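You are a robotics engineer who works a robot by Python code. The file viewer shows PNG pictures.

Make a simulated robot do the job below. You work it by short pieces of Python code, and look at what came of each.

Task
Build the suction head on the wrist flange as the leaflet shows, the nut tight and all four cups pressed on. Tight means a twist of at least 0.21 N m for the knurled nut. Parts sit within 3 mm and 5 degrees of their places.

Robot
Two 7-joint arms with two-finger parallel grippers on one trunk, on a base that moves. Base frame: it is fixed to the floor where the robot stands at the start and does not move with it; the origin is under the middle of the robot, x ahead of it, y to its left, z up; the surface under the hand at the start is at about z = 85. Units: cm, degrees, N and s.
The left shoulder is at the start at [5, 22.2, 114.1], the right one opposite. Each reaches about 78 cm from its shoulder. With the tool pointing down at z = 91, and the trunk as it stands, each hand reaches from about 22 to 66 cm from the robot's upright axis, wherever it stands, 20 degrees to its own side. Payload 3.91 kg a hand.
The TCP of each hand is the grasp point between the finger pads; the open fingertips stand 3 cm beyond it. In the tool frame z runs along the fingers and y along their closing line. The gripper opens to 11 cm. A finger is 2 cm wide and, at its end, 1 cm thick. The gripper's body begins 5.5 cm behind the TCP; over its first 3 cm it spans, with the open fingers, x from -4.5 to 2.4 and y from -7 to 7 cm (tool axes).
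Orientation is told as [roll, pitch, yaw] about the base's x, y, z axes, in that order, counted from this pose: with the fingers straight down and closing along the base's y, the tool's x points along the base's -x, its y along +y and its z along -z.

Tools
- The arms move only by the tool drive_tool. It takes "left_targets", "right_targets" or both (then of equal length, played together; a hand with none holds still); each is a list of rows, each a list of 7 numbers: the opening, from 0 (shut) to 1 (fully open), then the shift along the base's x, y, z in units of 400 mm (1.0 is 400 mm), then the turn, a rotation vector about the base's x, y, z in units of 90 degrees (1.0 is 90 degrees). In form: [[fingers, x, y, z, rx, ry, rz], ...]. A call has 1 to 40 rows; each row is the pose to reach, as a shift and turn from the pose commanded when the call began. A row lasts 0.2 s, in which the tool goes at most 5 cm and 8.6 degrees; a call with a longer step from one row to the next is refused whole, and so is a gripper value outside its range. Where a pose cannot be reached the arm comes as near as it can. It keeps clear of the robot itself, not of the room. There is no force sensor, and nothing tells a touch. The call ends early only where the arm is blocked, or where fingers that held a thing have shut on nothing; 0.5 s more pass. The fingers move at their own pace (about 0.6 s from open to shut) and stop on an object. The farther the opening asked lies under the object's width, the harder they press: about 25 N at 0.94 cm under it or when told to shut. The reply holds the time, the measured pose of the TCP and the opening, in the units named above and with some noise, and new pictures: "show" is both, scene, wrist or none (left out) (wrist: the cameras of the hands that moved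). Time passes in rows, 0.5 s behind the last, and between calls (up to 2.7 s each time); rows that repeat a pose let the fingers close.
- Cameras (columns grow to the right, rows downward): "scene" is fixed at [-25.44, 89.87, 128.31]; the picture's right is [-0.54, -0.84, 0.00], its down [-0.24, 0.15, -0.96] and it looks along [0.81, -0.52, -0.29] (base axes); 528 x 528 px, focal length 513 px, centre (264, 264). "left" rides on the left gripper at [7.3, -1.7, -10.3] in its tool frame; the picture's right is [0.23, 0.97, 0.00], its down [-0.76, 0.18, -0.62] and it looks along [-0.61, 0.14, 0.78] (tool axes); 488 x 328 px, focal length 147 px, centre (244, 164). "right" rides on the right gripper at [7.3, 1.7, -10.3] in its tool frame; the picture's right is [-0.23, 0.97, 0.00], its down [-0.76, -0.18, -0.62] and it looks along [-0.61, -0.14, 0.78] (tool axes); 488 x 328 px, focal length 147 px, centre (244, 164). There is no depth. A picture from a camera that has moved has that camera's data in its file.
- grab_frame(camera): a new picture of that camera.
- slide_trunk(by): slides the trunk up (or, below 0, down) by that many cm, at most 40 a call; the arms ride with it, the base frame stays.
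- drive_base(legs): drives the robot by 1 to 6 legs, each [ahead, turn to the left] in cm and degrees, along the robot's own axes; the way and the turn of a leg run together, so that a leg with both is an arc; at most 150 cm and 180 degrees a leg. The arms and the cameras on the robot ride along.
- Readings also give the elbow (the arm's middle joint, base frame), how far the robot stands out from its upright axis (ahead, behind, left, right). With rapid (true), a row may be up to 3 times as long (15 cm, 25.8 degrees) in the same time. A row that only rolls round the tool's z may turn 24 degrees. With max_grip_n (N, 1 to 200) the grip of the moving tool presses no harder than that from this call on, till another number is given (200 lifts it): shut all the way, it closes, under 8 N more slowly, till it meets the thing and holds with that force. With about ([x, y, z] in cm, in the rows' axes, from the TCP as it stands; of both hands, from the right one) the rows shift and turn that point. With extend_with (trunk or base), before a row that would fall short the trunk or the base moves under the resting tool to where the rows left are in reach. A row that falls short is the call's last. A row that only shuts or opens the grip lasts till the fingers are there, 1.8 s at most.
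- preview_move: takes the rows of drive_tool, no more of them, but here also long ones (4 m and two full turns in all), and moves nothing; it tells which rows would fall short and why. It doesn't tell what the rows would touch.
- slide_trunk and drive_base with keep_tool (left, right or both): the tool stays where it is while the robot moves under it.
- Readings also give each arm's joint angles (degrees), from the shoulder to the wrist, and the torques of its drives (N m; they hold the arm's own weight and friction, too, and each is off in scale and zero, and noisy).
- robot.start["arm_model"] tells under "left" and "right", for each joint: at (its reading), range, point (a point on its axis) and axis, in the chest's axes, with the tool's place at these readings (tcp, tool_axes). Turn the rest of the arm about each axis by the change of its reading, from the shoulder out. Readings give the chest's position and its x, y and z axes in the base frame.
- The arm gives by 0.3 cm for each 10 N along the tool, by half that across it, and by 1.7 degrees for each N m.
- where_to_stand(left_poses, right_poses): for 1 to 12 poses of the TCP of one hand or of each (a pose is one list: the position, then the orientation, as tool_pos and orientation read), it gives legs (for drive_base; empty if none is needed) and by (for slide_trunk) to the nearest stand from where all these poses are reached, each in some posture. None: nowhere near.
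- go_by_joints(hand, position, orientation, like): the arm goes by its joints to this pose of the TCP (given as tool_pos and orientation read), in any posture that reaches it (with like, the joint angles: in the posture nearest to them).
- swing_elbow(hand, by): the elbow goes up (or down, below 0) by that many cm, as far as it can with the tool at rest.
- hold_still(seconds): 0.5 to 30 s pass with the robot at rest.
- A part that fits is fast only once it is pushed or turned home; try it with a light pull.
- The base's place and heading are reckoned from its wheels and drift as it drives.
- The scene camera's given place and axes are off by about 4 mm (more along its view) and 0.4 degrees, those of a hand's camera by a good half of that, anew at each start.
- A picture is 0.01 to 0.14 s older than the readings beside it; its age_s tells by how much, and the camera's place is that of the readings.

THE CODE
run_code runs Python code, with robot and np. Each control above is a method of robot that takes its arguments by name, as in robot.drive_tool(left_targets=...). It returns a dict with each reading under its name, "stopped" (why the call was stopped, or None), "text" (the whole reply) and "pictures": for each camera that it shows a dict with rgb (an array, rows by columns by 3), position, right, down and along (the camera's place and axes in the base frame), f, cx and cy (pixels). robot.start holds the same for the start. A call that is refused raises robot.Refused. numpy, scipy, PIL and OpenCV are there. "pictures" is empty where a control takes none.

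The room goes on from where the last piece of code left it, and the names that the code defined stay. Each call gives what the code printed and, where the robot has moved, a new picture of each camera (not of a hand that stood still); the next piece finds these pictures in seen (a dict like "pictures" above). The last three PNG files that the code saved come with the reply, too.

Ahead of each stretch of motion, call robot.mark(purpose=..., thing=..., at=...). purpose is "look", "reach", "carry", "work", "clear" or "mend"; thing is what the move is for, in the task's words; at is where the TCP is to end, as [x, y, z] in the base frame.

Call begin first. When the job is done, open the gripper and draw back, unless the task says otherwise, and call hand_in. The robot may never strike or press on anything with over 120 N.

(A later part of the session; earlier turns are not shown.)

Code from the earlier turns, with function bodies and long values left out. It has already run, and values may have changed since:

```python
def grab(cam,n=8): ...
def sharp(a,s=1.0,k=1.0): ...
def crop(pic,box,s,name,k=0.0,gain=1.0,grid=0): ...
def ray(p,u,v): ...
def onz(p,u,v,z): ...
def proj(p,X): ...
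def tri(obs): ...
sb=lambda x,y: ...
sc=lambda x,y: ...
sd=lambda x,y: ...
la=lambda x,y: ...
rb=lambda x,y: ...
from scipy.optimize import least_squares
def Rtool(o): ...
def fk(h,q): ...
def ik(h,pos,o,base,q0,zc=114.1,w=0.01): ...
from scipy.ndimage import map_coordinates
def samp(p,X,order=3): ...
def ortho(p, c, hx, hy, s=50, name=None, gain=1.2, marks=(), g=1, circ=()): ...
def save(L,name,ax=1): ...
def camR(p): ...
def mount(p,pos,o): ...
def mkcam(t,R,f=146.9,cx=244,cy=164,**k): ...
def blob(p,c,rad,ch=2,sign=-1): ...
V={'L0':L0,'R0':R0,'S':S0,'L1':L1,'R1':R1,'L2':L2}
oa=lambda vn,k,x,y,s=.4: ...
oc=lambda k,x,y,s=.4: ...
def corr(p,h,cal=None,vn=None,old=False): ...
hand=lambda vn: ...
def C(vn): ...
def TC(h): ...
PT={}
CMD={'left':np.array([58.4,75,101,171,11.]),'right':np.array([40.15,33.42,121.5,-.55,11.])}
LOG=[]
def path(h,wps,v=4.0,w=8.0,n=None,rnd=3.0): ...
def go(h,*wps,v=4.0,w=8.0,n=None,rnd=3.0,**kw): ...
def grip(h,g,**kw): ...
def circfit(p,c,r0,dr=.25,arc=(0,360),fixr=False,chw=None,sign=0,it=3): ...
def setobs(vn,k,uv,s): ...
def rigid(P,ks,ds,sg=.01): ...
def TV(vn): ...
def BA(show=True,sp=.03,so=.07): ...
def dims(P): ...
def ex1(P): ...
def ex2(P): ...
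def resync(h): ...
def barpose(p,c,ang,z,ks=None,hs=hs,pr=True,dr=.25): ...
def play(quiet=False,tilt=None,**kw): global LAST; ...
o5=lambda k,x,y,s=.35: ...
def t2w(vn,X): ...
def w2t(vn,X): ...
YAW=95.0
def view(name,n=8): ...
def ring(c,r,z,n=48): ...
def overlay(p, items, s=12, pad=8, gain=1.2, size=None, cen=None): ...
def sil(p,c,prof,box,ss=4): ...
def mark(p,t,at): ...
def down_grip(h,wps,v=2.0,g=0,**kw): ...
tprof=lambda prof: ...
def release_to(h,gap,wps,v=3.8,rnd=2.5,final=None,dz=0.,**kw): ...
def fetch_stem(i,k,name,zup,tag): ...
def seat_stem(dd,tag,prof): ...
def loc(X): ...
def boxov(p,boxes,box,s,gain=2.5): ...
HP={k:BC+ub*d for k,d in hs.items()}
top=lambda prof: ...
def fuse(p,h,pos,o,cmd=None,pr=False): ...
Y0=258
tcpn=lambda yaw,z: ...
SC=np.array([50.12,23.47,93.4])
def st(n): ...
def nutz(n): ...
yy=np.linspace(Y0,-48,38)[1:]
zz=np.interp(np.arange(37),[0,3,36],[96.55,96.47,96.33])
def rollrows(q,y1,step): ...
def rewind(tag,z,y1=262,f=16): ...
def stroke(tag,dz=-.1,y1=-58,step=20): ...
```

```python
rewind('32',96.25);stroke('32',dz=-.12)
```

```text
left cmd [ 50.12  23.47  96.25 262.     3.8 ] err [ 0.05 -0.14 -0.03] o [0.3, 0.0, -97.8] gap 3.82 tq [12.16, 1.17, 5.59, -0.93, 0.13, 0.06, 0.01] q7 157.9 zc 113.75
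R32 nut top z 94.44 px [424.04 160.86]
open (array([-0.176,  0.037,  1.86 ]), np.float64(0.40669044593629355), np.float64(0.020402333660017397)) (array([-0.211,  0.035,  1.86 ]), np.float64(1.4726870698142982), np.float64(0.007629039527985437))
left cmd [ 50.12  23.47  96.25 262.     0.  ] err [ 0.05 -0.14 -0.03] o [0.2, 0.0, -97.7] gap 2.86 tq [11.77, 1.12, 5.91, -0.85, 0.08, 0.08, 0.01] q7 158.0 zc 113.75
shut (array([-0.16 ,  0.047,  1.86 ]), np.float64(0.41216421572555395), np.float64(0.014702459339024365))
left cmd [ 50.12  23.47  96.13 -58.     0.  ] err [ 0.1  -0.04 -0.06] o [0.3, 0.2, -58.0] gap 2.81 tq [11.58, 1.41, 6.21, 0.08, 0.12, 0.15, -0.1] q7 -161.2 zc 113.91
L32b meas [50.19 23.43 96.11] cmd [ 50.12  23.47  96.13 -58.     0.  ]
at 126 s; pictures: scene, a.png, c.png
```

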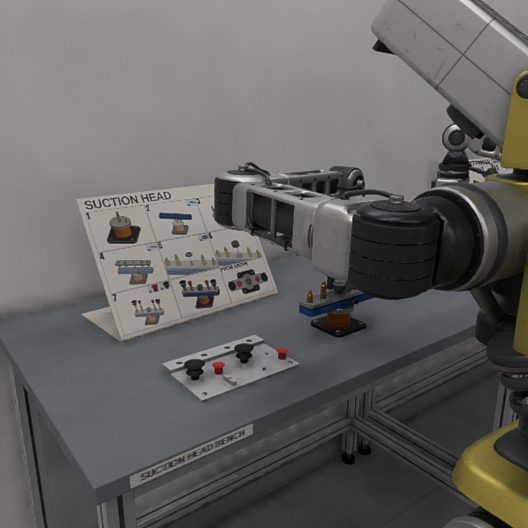

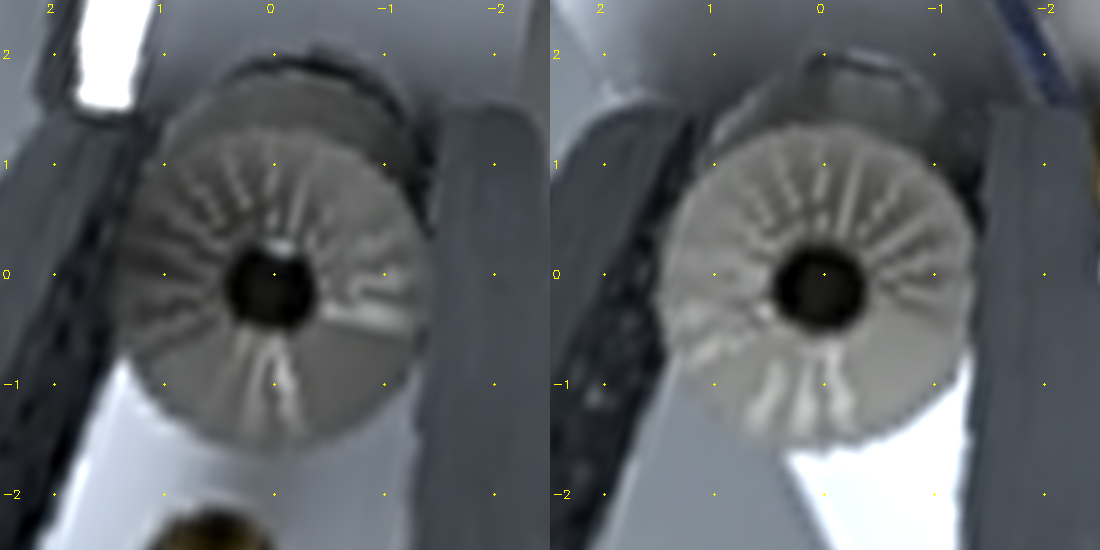

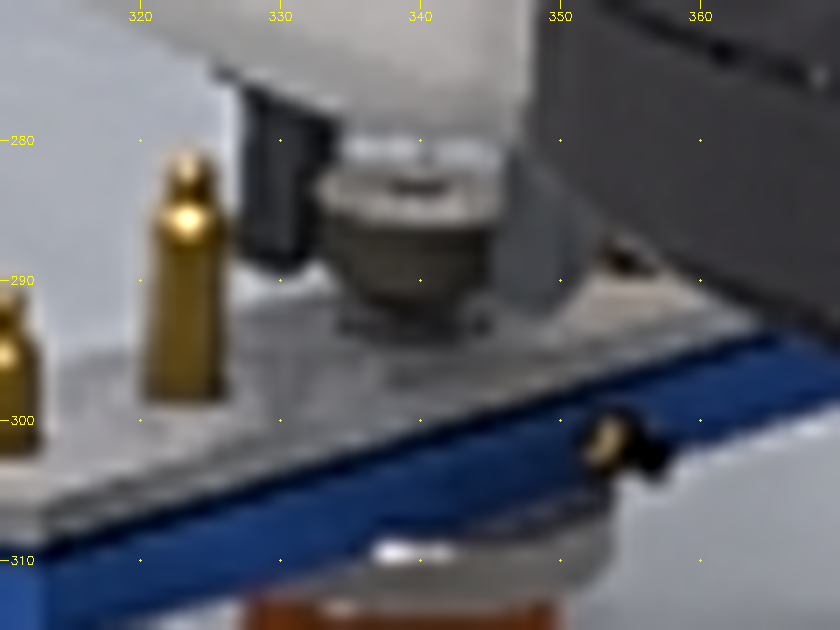

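```python
rewind('33',96.15);stroke('33',dz=-.1)
```

```text
left cmd [ 50.12  23.47  96.15 262.     3.8 ] err [ 0.1  -0.07 -0.09] o [0.2, 0.0, -97.6] gap 3.8 tq [12.13, 1.38, 5.69, -0.82, 0.11, 0.0, -0.01] q7 158.0 zc 113.52
R33 nut top z 94.34 px [423.4  160.47]
open (array([-0.129,  0.035,  1.86 ]), np.float64(0.41315404899556385), np.float64(0.013865495601804306)) (array([-0.149,  0.038,  1.86 ]), np.float64(1.4878453874809148), np.float64(0.006454700684222492))
left cmd [ 50.12  23.47  96.15 262.     0.  ] err [ 0.1  -0.07 -0.08] o [0.2, 0.1, -97.9] gap 2.85 tq [11.7, 1.55, 5.76, -0.9, 0.11, 0.12, -0.04] q7 157.7 zc 113.52
shut (array([-0.119,  0.035,  1.86 ]), np.float64(0.4123874810571692), np.float64(0.011759832022336297))
left cmd [ 50.12  23.47  96.05 -58.     0.  ] err [-0.07 -0.05 -0.06] o [0.3, 0.0, -58.0] gap 2.85 tq [13.12, 0.94, 6.93, -0.13, 0.07, 0.11, 0.05] q7 -161.0 zc 113.52
L33b meas [50.08 23.41 95.95] cmd [ 50.12  23.47  96.05 -58.     0.  ]
at 136 s; pictures: scene, a.png, c.png
```

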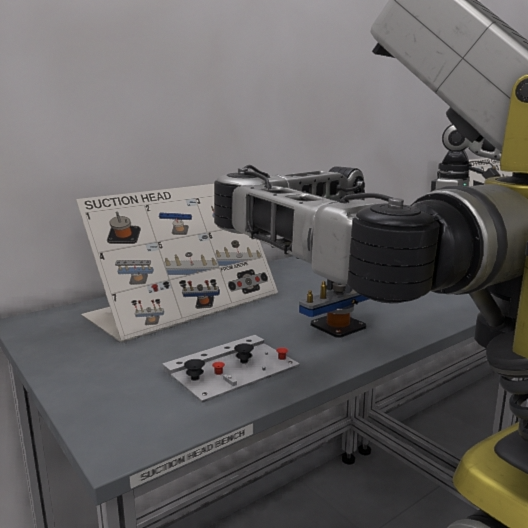

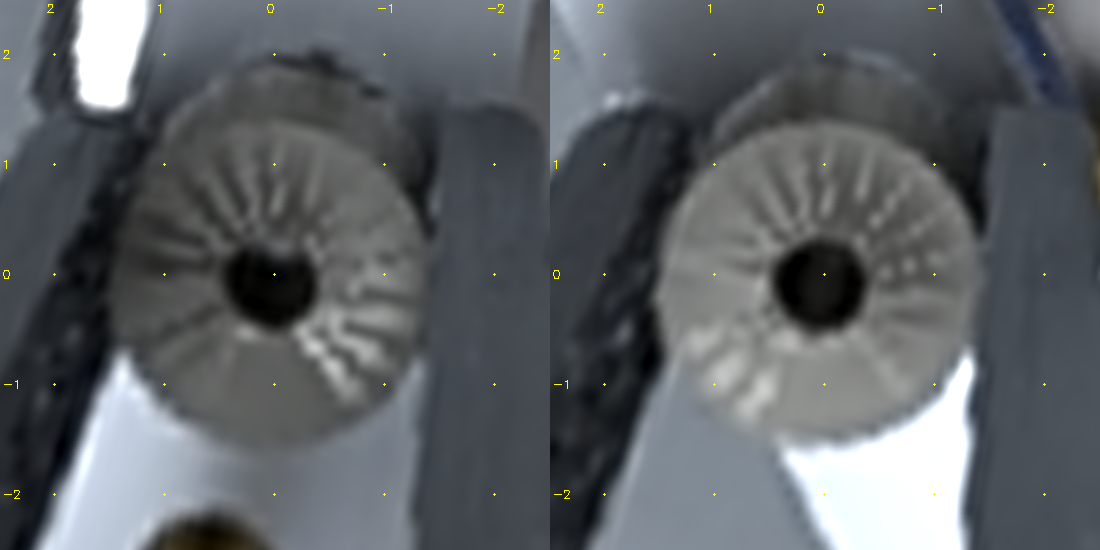

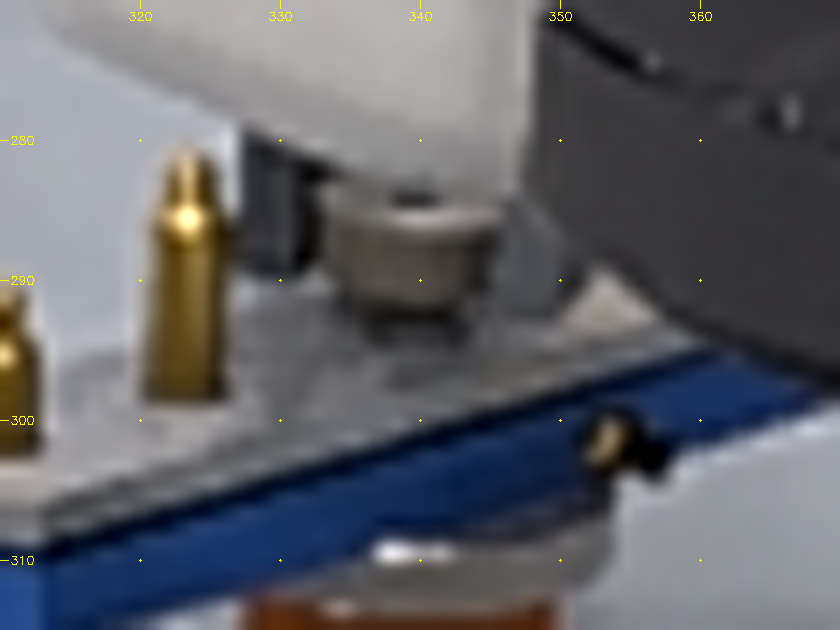

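```python
def stroke2(tag,ys=(155,48,-58),step=16,dz=-.037):
    for y1 in ys:
        q=CMD['left'].copy();q[2]+=dz;q[3]-=6
        r=play(left=[q]+rollrows(q,y1,step))
        if abs(r['left_joint torques'][6])>.17: break
    view('L'+tag+'b');view('S'+tag);st('L'+tag+'b')
    save([ortho(TV(n),[0,0,1.8],2.5,2.5,110,gain=1.4) for n in('L'+tag+'a','L'+tag+'b')],'a.png')
    crop(V['S'+tag],(310,270,370,315),14,'c.png',.4,1.8,10)
rewind('34',96.03);stroke2('34',ys=(48,-58),dz=-.055,step=18)
```

```text
left cmd [ 50.12  23.47  96.03 262.     3.8 ] err [-0.08 -0.02 -0.01] o [0.2, 0.1, -97.9] gap 3.77 tq [11.39, 0.94, 5.85, -0.8, 0.03, 0.0, -0.02] q7 158.0 zc 113.7
R34 nut top z 94.24 px [422.85 160.05]
open (array([-0.131,  0.061,  1.86 ]), np.float64(0.419074325708817), np.float64(0.015502124591659172)) (array([-0.173,  0.056,  1.86 ]), np.float64(1.4741689730071643), np.float64(0.01068052570294864))
left cmd [ 50.12  23.47  96.03 262.     0.  ] err [-0.07 -0.02 -0.02] o [0.2, 0.1, -97.9] gap 2.94 tq [11.72, 0.76, 5.85, -0.76, 0.11, 0.12, -0.09] q7 158.0 zc 113.7
shut (array([-0.146,  0.055,  1.86 ]), np.float64(0.41559685553617354), np.float64(0.015182828894523326))
left cmd [50.12 23.47 95.98 48.    0.  ] err [-0.04 -0.01 -0.02] o [-0.1, 0.1, 48.0] gap 2.89 tq [11.52, 1.38, 6.21, -0.26, 0.04, 0.04, -0.12] q7 -55.5 zc 113.7
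left cmd [ 50.12  23.47  95.92 -58.     0.  ] err [ 0.08 -0.04 -0.11] o [0.0, 0.1, -57.8] gap 2.89 tq [11.57, 1.15, 5.94, 0.67, 0.15, 0.14, -0.23] q7 -161.1 zc 113.7
L34b meas [50.2  23.42 95.79] cmd [ 50.12  23.47  95.92 -58.     0.  ]
at 147 s; pictures: scene, a.png, c.png
```

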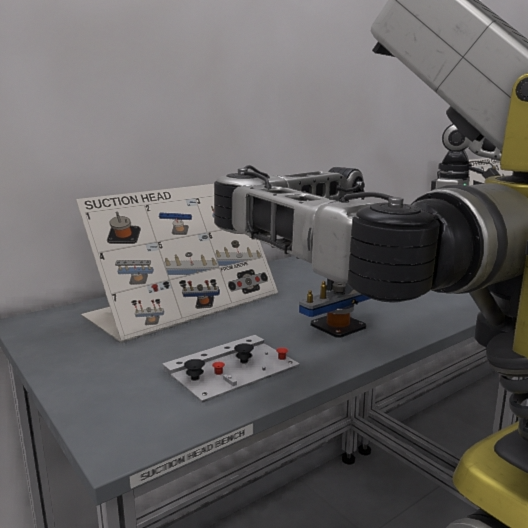

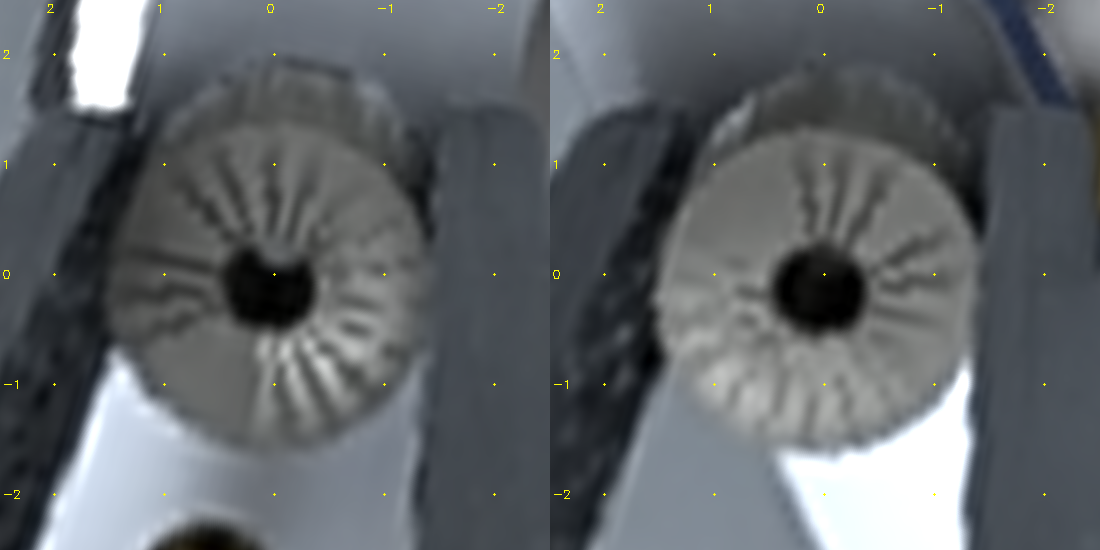

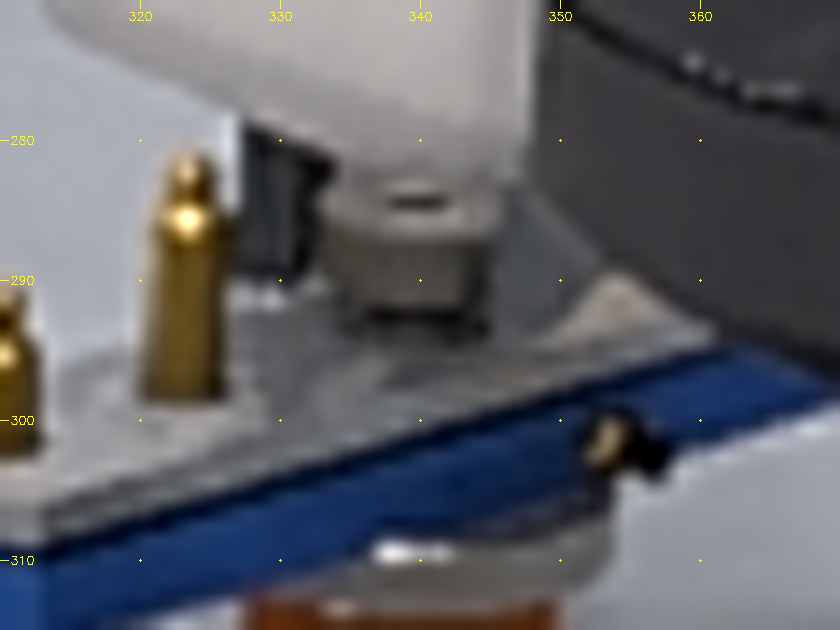

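```python
mark("work","knurled nut, tightened",[SC[0],SC[1],95.9])
rewind('35',95.88,y1=155,f=200)
TQ=[]
for i,y1 in enumerate((135,115)):
    r=play(left=rollrows(CMD['left'].copy(),y1,5));view('L35b%d'%i);TQ.append(r['left_joint torques'][6])
save([ortho(TV(n),[0,0,1.75],2.2,2.2,110,gain=1.4) for n in('L35a','L35b0','L35b1')],'a.png')
save([ortho(C(n),[*SC[:2],94.15],2.2,2.2,90,gain=1.4) for n in('L34b','L35a','L35b0','L35b1')],'b.png')
free=[l[2]['left_joint torques'][6] for l in LOG[:40]];print(np.mean(free),np.std(free),TQ)
```

```text
left cmd [ 50.12  23.47  95.88 155.     3.8 ] err [ 0.08 -0.04  0.14] o [0.3, 0.2, 155.3] gap 3.77 tq [12.26, 1.5, 6.09, -0.52, 0.05, 0.12, -0.08] q7 51.5 zc 113.46
R35 nut top z 93.68 px [422.55 156.84]
open (array([-0.188,  0.107,  1.86 ]), np.float64(0.42016484532793663), np.float64(0.011067427264943253)) (array([-0.188,  0.106,  1.86 ]), np.float64(1.49525298205429), np.float64(0.008809691175809542))
left cmd [ 50.12  23.47  95.88 155.     0.  ] err [ 0.07 -0.09  0.12] o [0.4, 0.2, 155.2] gap 2.93 tq [11.11, 1.68, 5.3, -0.43, -0.04, 0.28, -0.02] q7 51.4 zc 113.47
shut (array([-0.221,  0.053,  1.86 ]), np.float64(0.42636149075764074), np.float64(0.0075283162876994825))
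left cmd [ 50.12  23.47  95.88 135.     0.  ] err [ 0.04 -0.09  0.11] o [0.2, 0.2, 135.1] gap 2.87 tq [11.26, 0.81, 6.13, -0.33, -0.09, 0.13, -0.13] q7 31.3 zc 113.46
left cmd [ 50.12  23.47  95.88 115.     0.  ] err [ 0.03 -0.09  0.11] o [0.0, 0.2, 115.7] gap 2.79 tq [11.46, 0.8, 6.28, -0.19, -0.02, 0.03, -0.43] q7 12.0 zc 113.46
-0.0245 0.03535180334862707 [-0.13, -0.43]
at 154 s; pictures: scene, left, a.png, b.png
```

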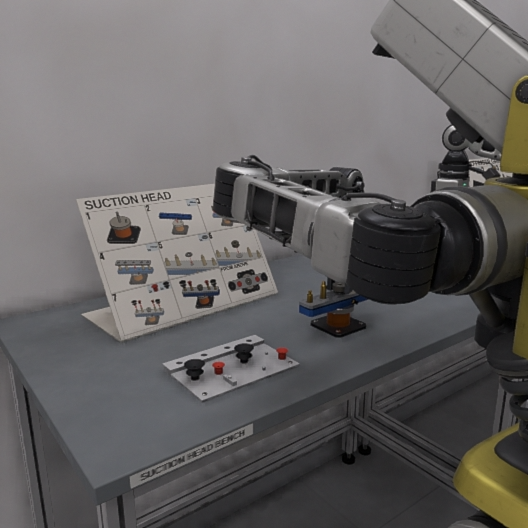

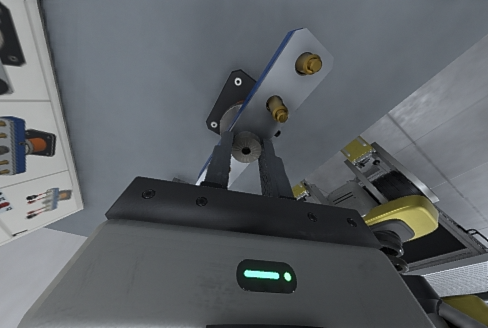

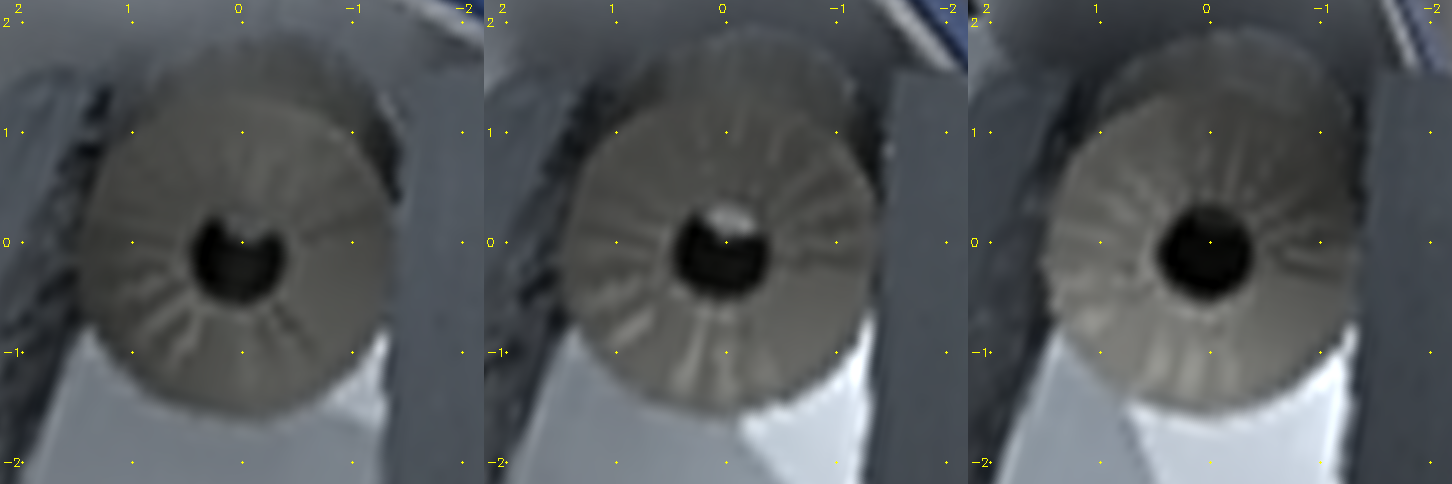

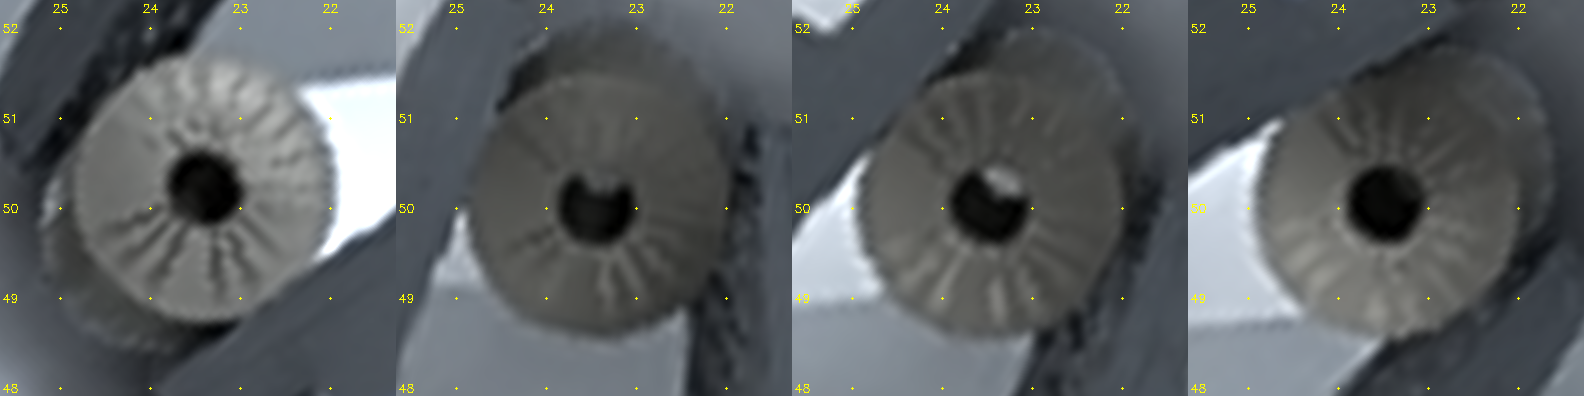

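```python
BLK=[(.7,0),(.7,.8),(1.5,1.35),(.9,1.9),(1.78,2.7),(1.78,2.8)];RED=[(.7,0),(.7,1.1),(1.08,1.5),(1.08,1.6)]
c=PT['blk1'].copy()
mark("reach","first black cup",[c[0],c[1],89.7])
release_to('left',3.8,[[None,None,100.3],[47,38,99.5,YAW,4.7],[c[0],c[1]+.04,95,YAW,4.7],[c[0],c[1]+.04,89.7]],rnd=2)
view('L36');view('R36');view('S36');nutz('R36')
print(circfit(TV('L36'),[0,0,1.5],1.78,.25,arc=(100,260)))
save([overlay(TV('L36'),[([0,0,4.3],tprof(BLK))],12,size=(70,70),gain=1.8),overlay(C('S'),[([*PT['blk2'][:2],85.4],BLK),([*PT['red2'][:2],85.4],RED)],14,size=(60,60),gain=1.8)],'a.png')
crop(V['R36'],(340,110,488,200),9,'b.png',.5,1.2,10)
crop(V['S36'],(295,265,385,335),10,'c.png',.4,1.6,10);
```

```text
left cmd [45.85 48.71 89.7  95.    4.7 ] err [-0.05 -0.06 -0.06] o [0.2, 0.3, 94.9] gap 4.69 tq [8.45, 0.93, 5.68, 0.62, -0.03, -0.02, -0.07] q7 -24.0 zc 113.69
R36 nut top z 94.14 px [422.49 159.74]
(array([-0.087,  0.009,  1.5  ]), np.float64(1.7585970757090903), np.float64(0.008618904287712836))
at 157 s; pictures: scene, left, a.png, b.png, c.png
```

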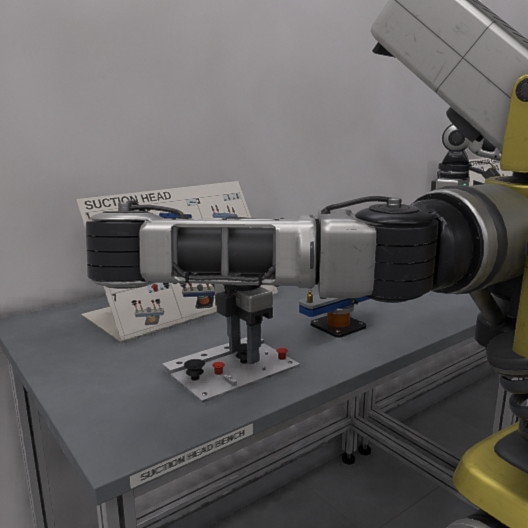

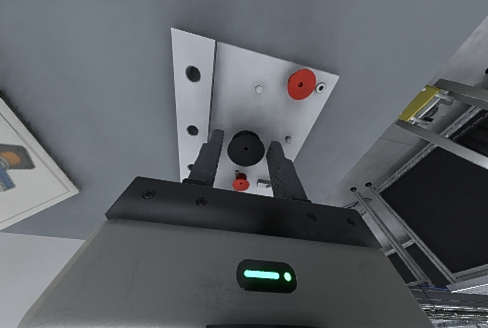

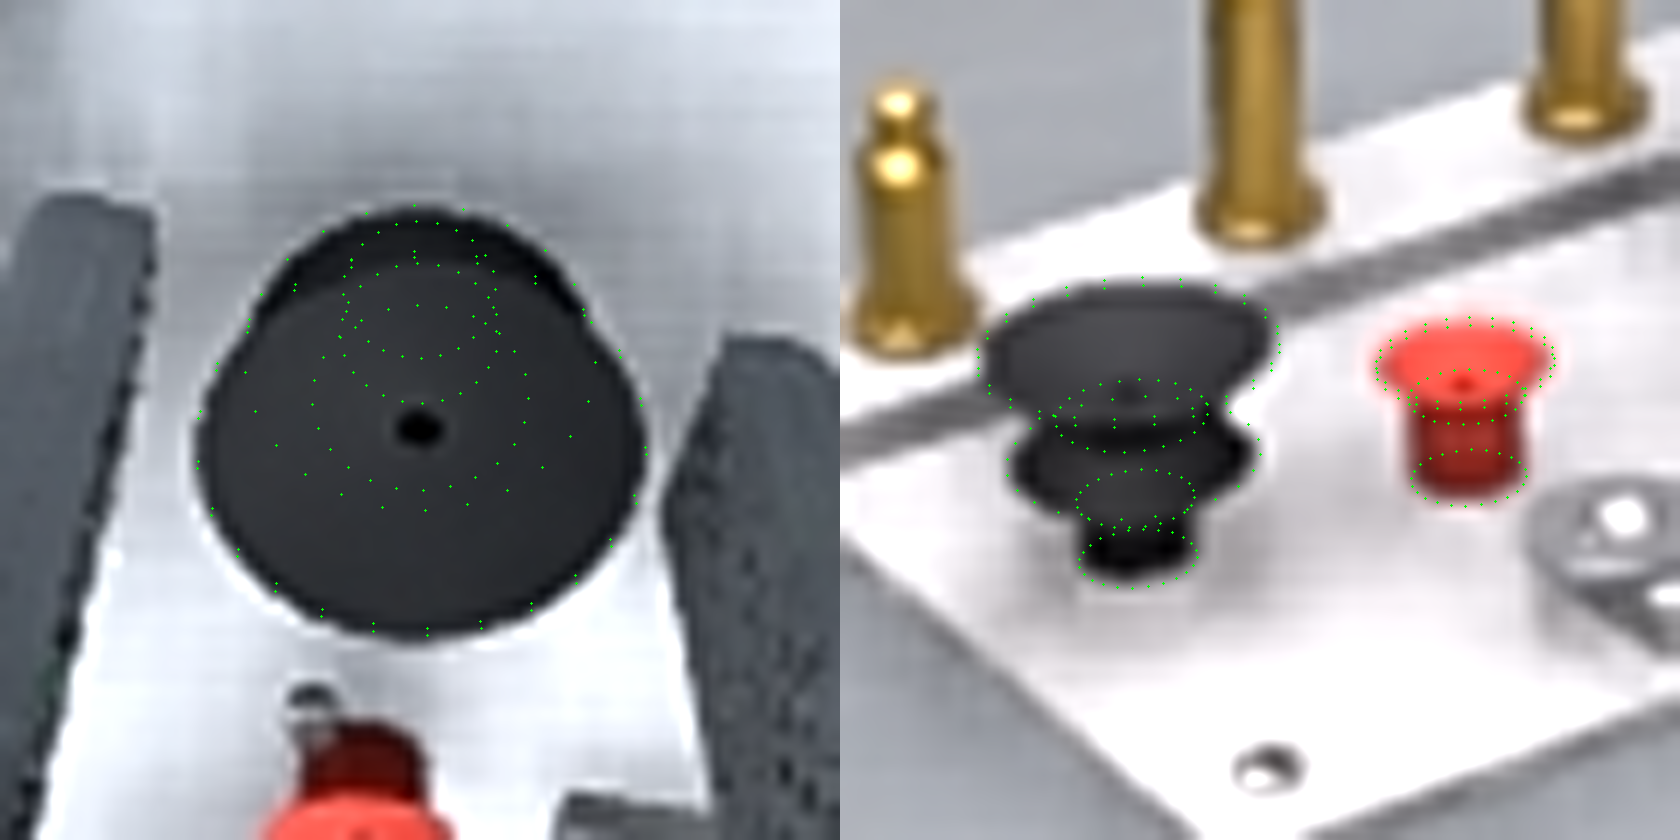

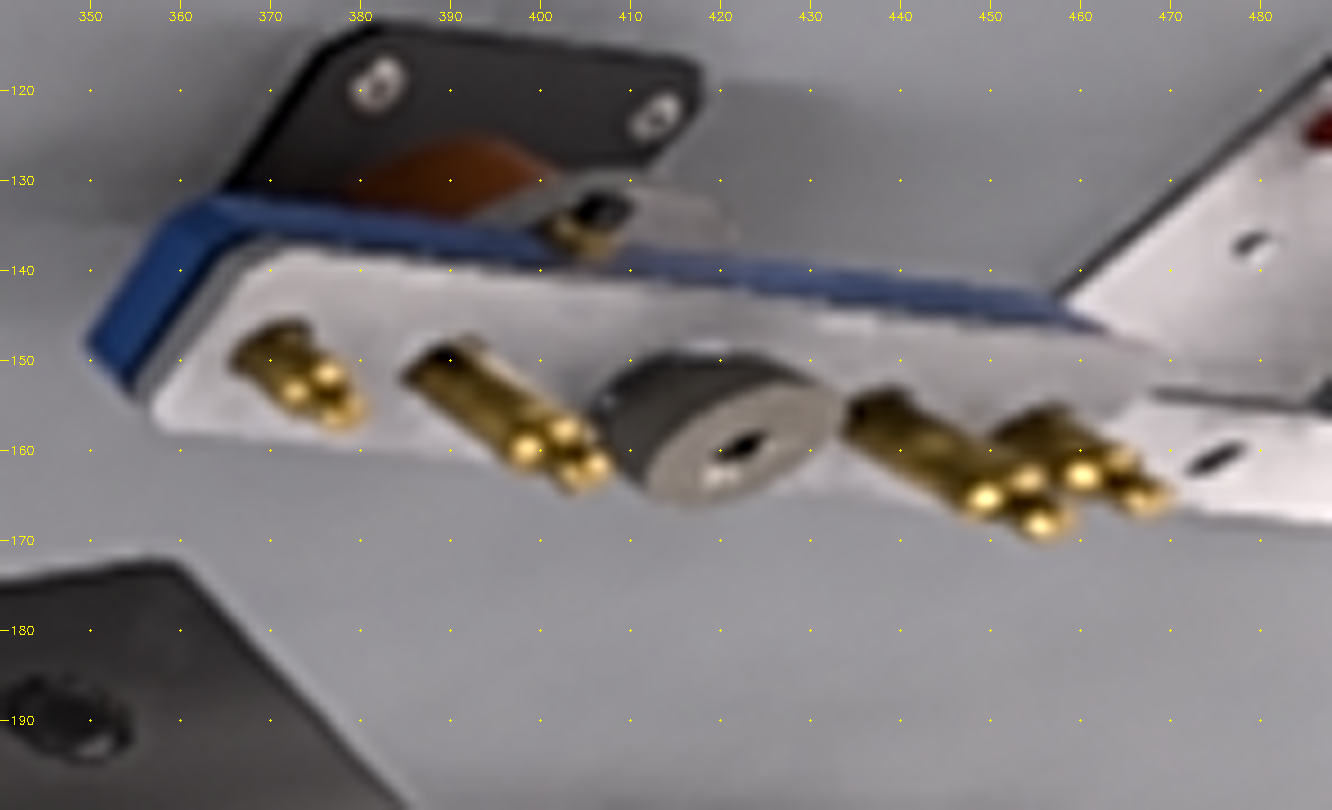

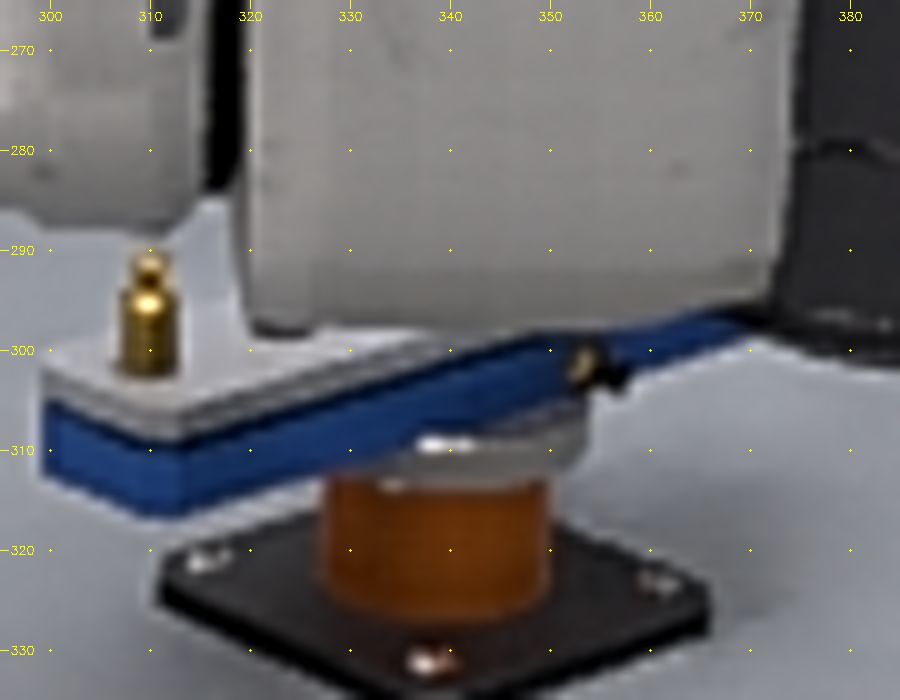

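```python
grip('left',0,max_grip_n=15);view('L37')
print(circfit(TV('L37'),[0,0,1.45],1.78,.25,arc=(130,230),fixr=True))
save([overlay(TV(n),[([-.06,0,4.25],tprof(BLK))],11,size=(60,70),gain=2) for n in('L36','L37')],'a.png')
```

```text
left cmd [45.85 48.71 89.7  95.    0.  ] err [-0.04 -0.1  -0.01] o [0.2, 0.3, 95.0] gap 3.46 tq [8.46, 0.76, 5.6, 0.78, 0.09, 0.01, -0.02] q7 -24.0 zc 113.69
(array([0.041, 0.025, 1.45 ]), 1.78, np.float64(0.007899803481004608))
at 158 s; pictures: scene, left, a.png
```

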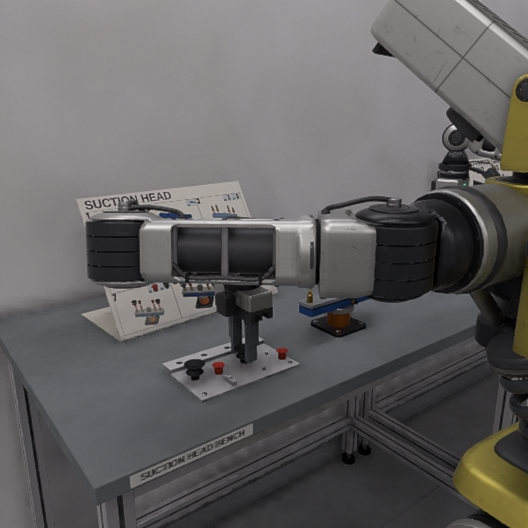

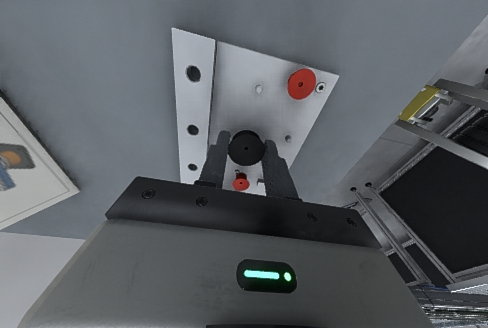

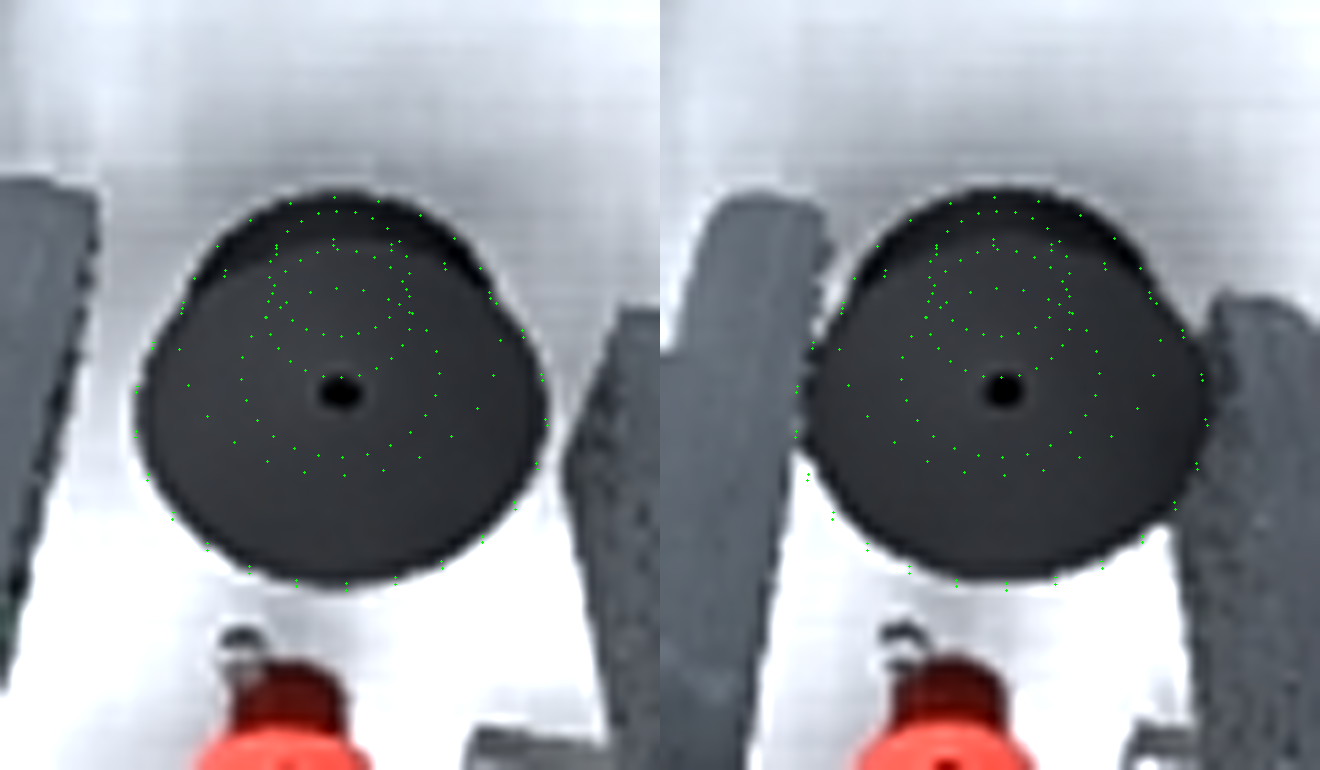

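```python
ZT={'b1':94.58,'b2':95.78,'b4':95.78,'b5':94.58}
t=HP['b1']
mark("carry","first black cup onto the outer right stem",[t[0],t[1],98.1])
go('left',[None,None,97],[47.5,34,102],[t[0],t[1],102],v=3.3,rnd=5,tilt={'left':[.25,-.15]})
view('L38');view('R38')
save([overlay(TV('L38'),[([0,0.02,4.3],tprof(BLK))],10,size=(60,70),gain=1.6,cen=(246,140)),ortho(C('L38'),[*t[:2],ZT['b1']],2.5,2.5,140,gain=1.1,g=.5,circ=[(*t[:2],.3)])],'a.png')
save([ortho(C(n),[*HP[k][:2],ZT[k]],1.3,1.3,120,gain=1.1,g=.5,circ=[(*HP[k][:2],.3)]) for n,k in(('L35b1','b1'),('L35b1','b2'),('L34b','b4'),('L34b','b5'))],'b.png')
print(t2w('L38',[0,.02,4.3]),t)
```

```text
left cmd [ 50.88  15.29 102.    95.     0.  ] err [ 0.06 -0.06  0.01] o [-0.1, -0.2, 95.1] gap 3.46 tq [11.47, 2.46, 5.23, -0.24, 0.01, -0.07, 0.01] q7 -12.9 zc 113.68
[50.895 15.268 97.704] [50.88  15.294 91.3  ]
at 162 s; pictures: scene, left, a.png, b.png
```

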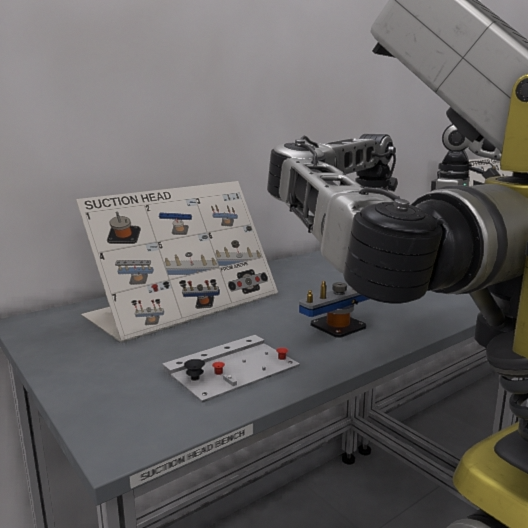

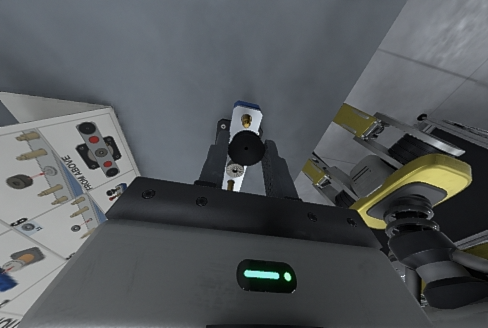

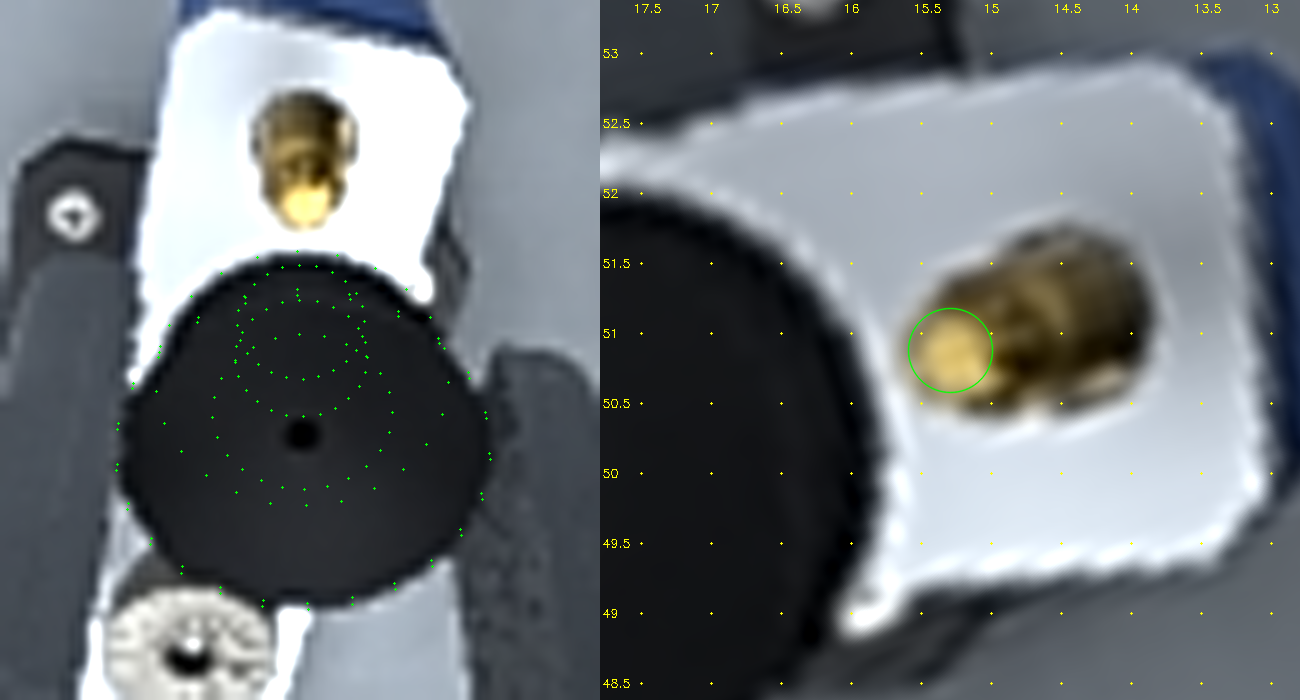

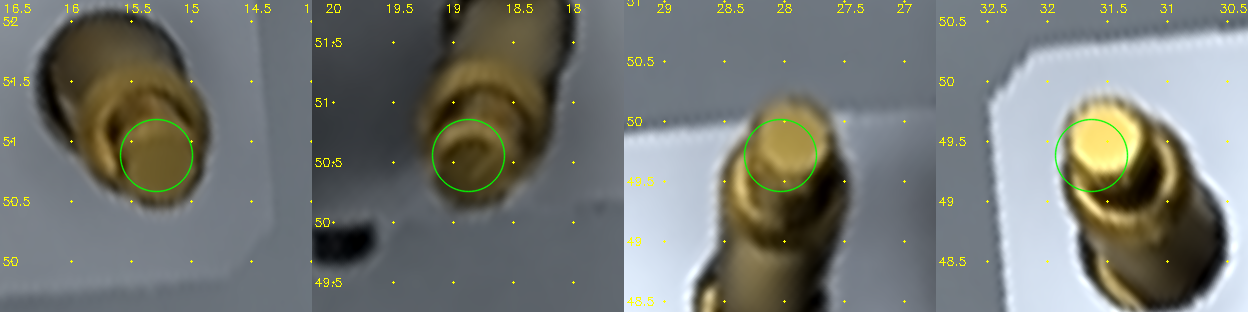

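```python
def cupstate(n,zt,rr,dep):
    a=circfit(TV(n),[0,0,zt],rr,.25,arc=(135,225),fixr=True)[0];b=blob(TV(n),[0,0,zt+dep],.5,ch=0)
    print(n,'lip',a[:2].round(3),'hole',b[:2].round(3),'meas',V[n]['meas'].round(2))
cupstate('L37',1.5,1.78,.45);cupstate('L38',1.5,1.78,.45)
go('left',[50.84,15.28,99.3],[50.84,15.28,98.4],v=.9,rnd=.1,max_grip_n=200)
view('L39');view('R39');cupstate('L39',1.5,1.78,.45)
save([overlay(TV(n),[([0,0.02,4.3],tprof(BLK))],10,size=(60,70),gain=1.8,cen=(246,140)) for n in('L38','L39')],'a.png')
crop(V['R39'],(340,120,440,190),12,'b.png',.5,1.6,10);
```

```text
L37 lip [-0.001  0.033] hole [0.043 0.015] meas [45.84 48.6  89.68]
L38 lip [-0.006  0.022] hole [0.051 0.008] meas [ 50.96  15.2  102.01]
left cmd [50.84 15.28 98.4  95.    0.  ] err [ 0.12 -0.16 -0.08] o [-0.1, -0.2, 95.1] gap 3.44 tq [11.53, 1.33, 5.15, -0.52, 0.01, 0.21, -0.07] q7 -11.9 zc 113.68
L39 lip [-0.003  0.036] hole [0.052 0.01 ] meas [50.93 15.17 98.32]
at 163 s; pictures: scene, left, a.png, b.png
```

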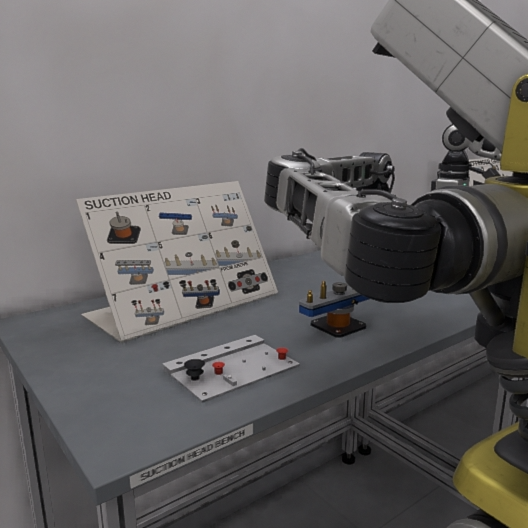

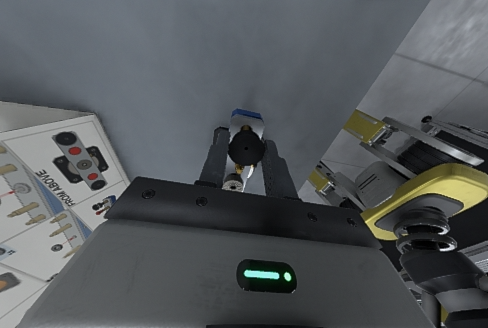

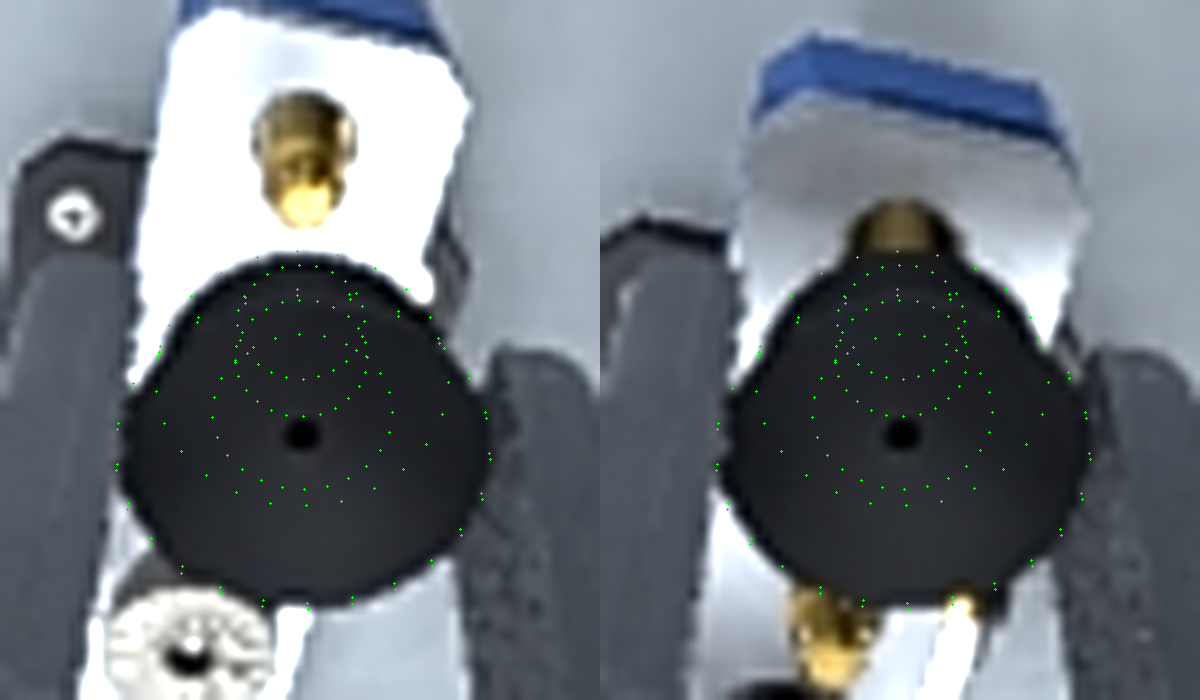

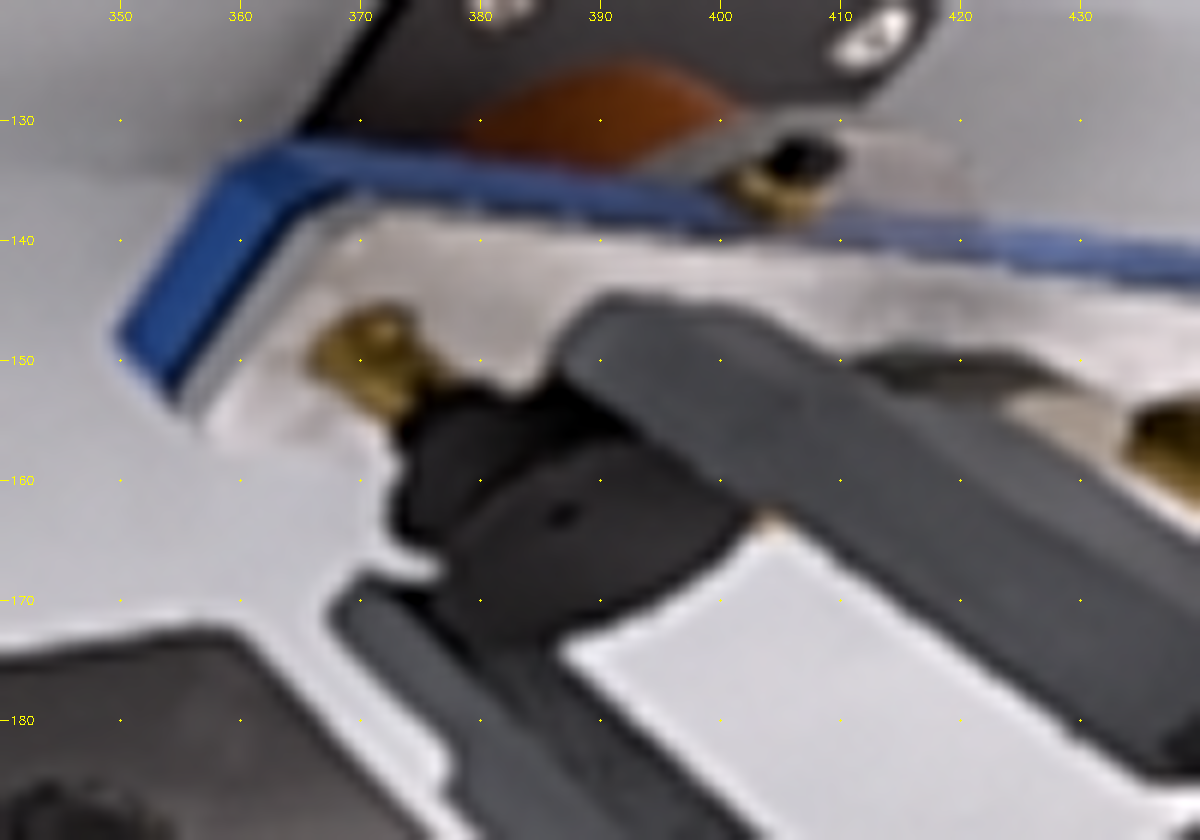

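```python
mark("work","first black cup, pressed home",[50.84,15.28,98.0])
for i,z in enumerate((98.0,97.7,97.4)):
    go('left',[None,None,z],v=.2);view('L40%d'%i);view('R40%d'%i);cupstate('L40%d'%i,1.5,1.78,.45)
save([crop(V[n],(360,138,410,182),8,'b.png',.5,2.2,10) for n in('R39','R400','R401','R402')],'b.png')
save([overlay(TV(n),[([0,0.02,4.3],tprof(BLK)[-1:])],7,size=(56,80),gain=1.8,cen=(246,135)) for n in('L39','L400','L401','L402')],'a.png')
def shift(a,b,box):
    x0,y0,x1,y1=box;A=V[a]['rgbf'].mean(2);B=V[b]['rgbf'].mean(2);gy,gx=np.mgrid[y0:y1,x0:x1].astype(float)
    T=A[y0:y1,x0:x1];T=(T-T.mean())/T.std()
    def f(d):
        Q=map_coordinates(B,[gy+d[1],gx+d[0]],order=1);return ((Q-Q.mean())/Q.std()-T).ravel()
    best=min(((np.sum(f((i,j))**2),(i,j)) for i in np.arange(-4,4.1,.5) for j in np.arange(-4,4.1,.5)))[1]
    return least_squares(f,np.array(best)+.01,diff_step=None).x.round(2)
print('px/cm',proj(C('R39'),[50.86,15.28,97])-proj(C('R39'),[50.86,15.28,96]))
for n in('R400','R401','R402'): print(n,shift('R39',n,(383,159,392,167)),shift('R39',n,(386,164,402,178)),'ref',shift('R39',n,(347,130,368,158)))
```

```text
left cmd [50.84 15.28 98.   95.    0.  ] err [-0.02  0.02  0.08] o [0.0, -0.1, 95.1] gap 3.44 tq [9.44, 0.73, 4.31, -0.17, -0.01, -0.03, -0.03] q7 -12.0 zc 113.68
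L400 lip [-0.     0.038] hole [0.062 0.014] meas [50.85 15.27 98.13]
left cmd [50.84 15.28 97.7  95.    0.  ] err [-0.03  0.03  0.37] o [-0.1, -0.1, 95.1] gap 3.44 tq [7.48, 0.7, 2.58, 0.13, 0.02, -0.17, -0.06] q7 -12.0 zc 113.62
L401 lip [-0.003  0.04 ] hole [0.063 0.014] meas [50.85 15.28 98.13]
left cmd [50.84 15.28 97.4  95.    0.  ] err [-0.03  0.03  0.67] o [-0.1, 0.1, 95.0] gap 3.44 tq [5.17, 0.44, 1.08, 0.7, 0.01, -0.26, -0.01] q7 -12.0 zc 113.62
L402 lip [-0.003  0.043] hole [0.063 0.014] meas [50.85 15.27 98.12]
px/cm [5.028 4.091]
R400 [-1.04 -0.85] [-1.4 -0.9] ref [-0.28  0.04]
R401 [-1.18 -0.86] [-1.69 -0.82] ref [-0.42  0.01]
R402 [-1.4  -0.82] [-1.82 -0.82] ref [-0.64  0.18]
at 166 s; pictures: scene, b.png, a.png
```

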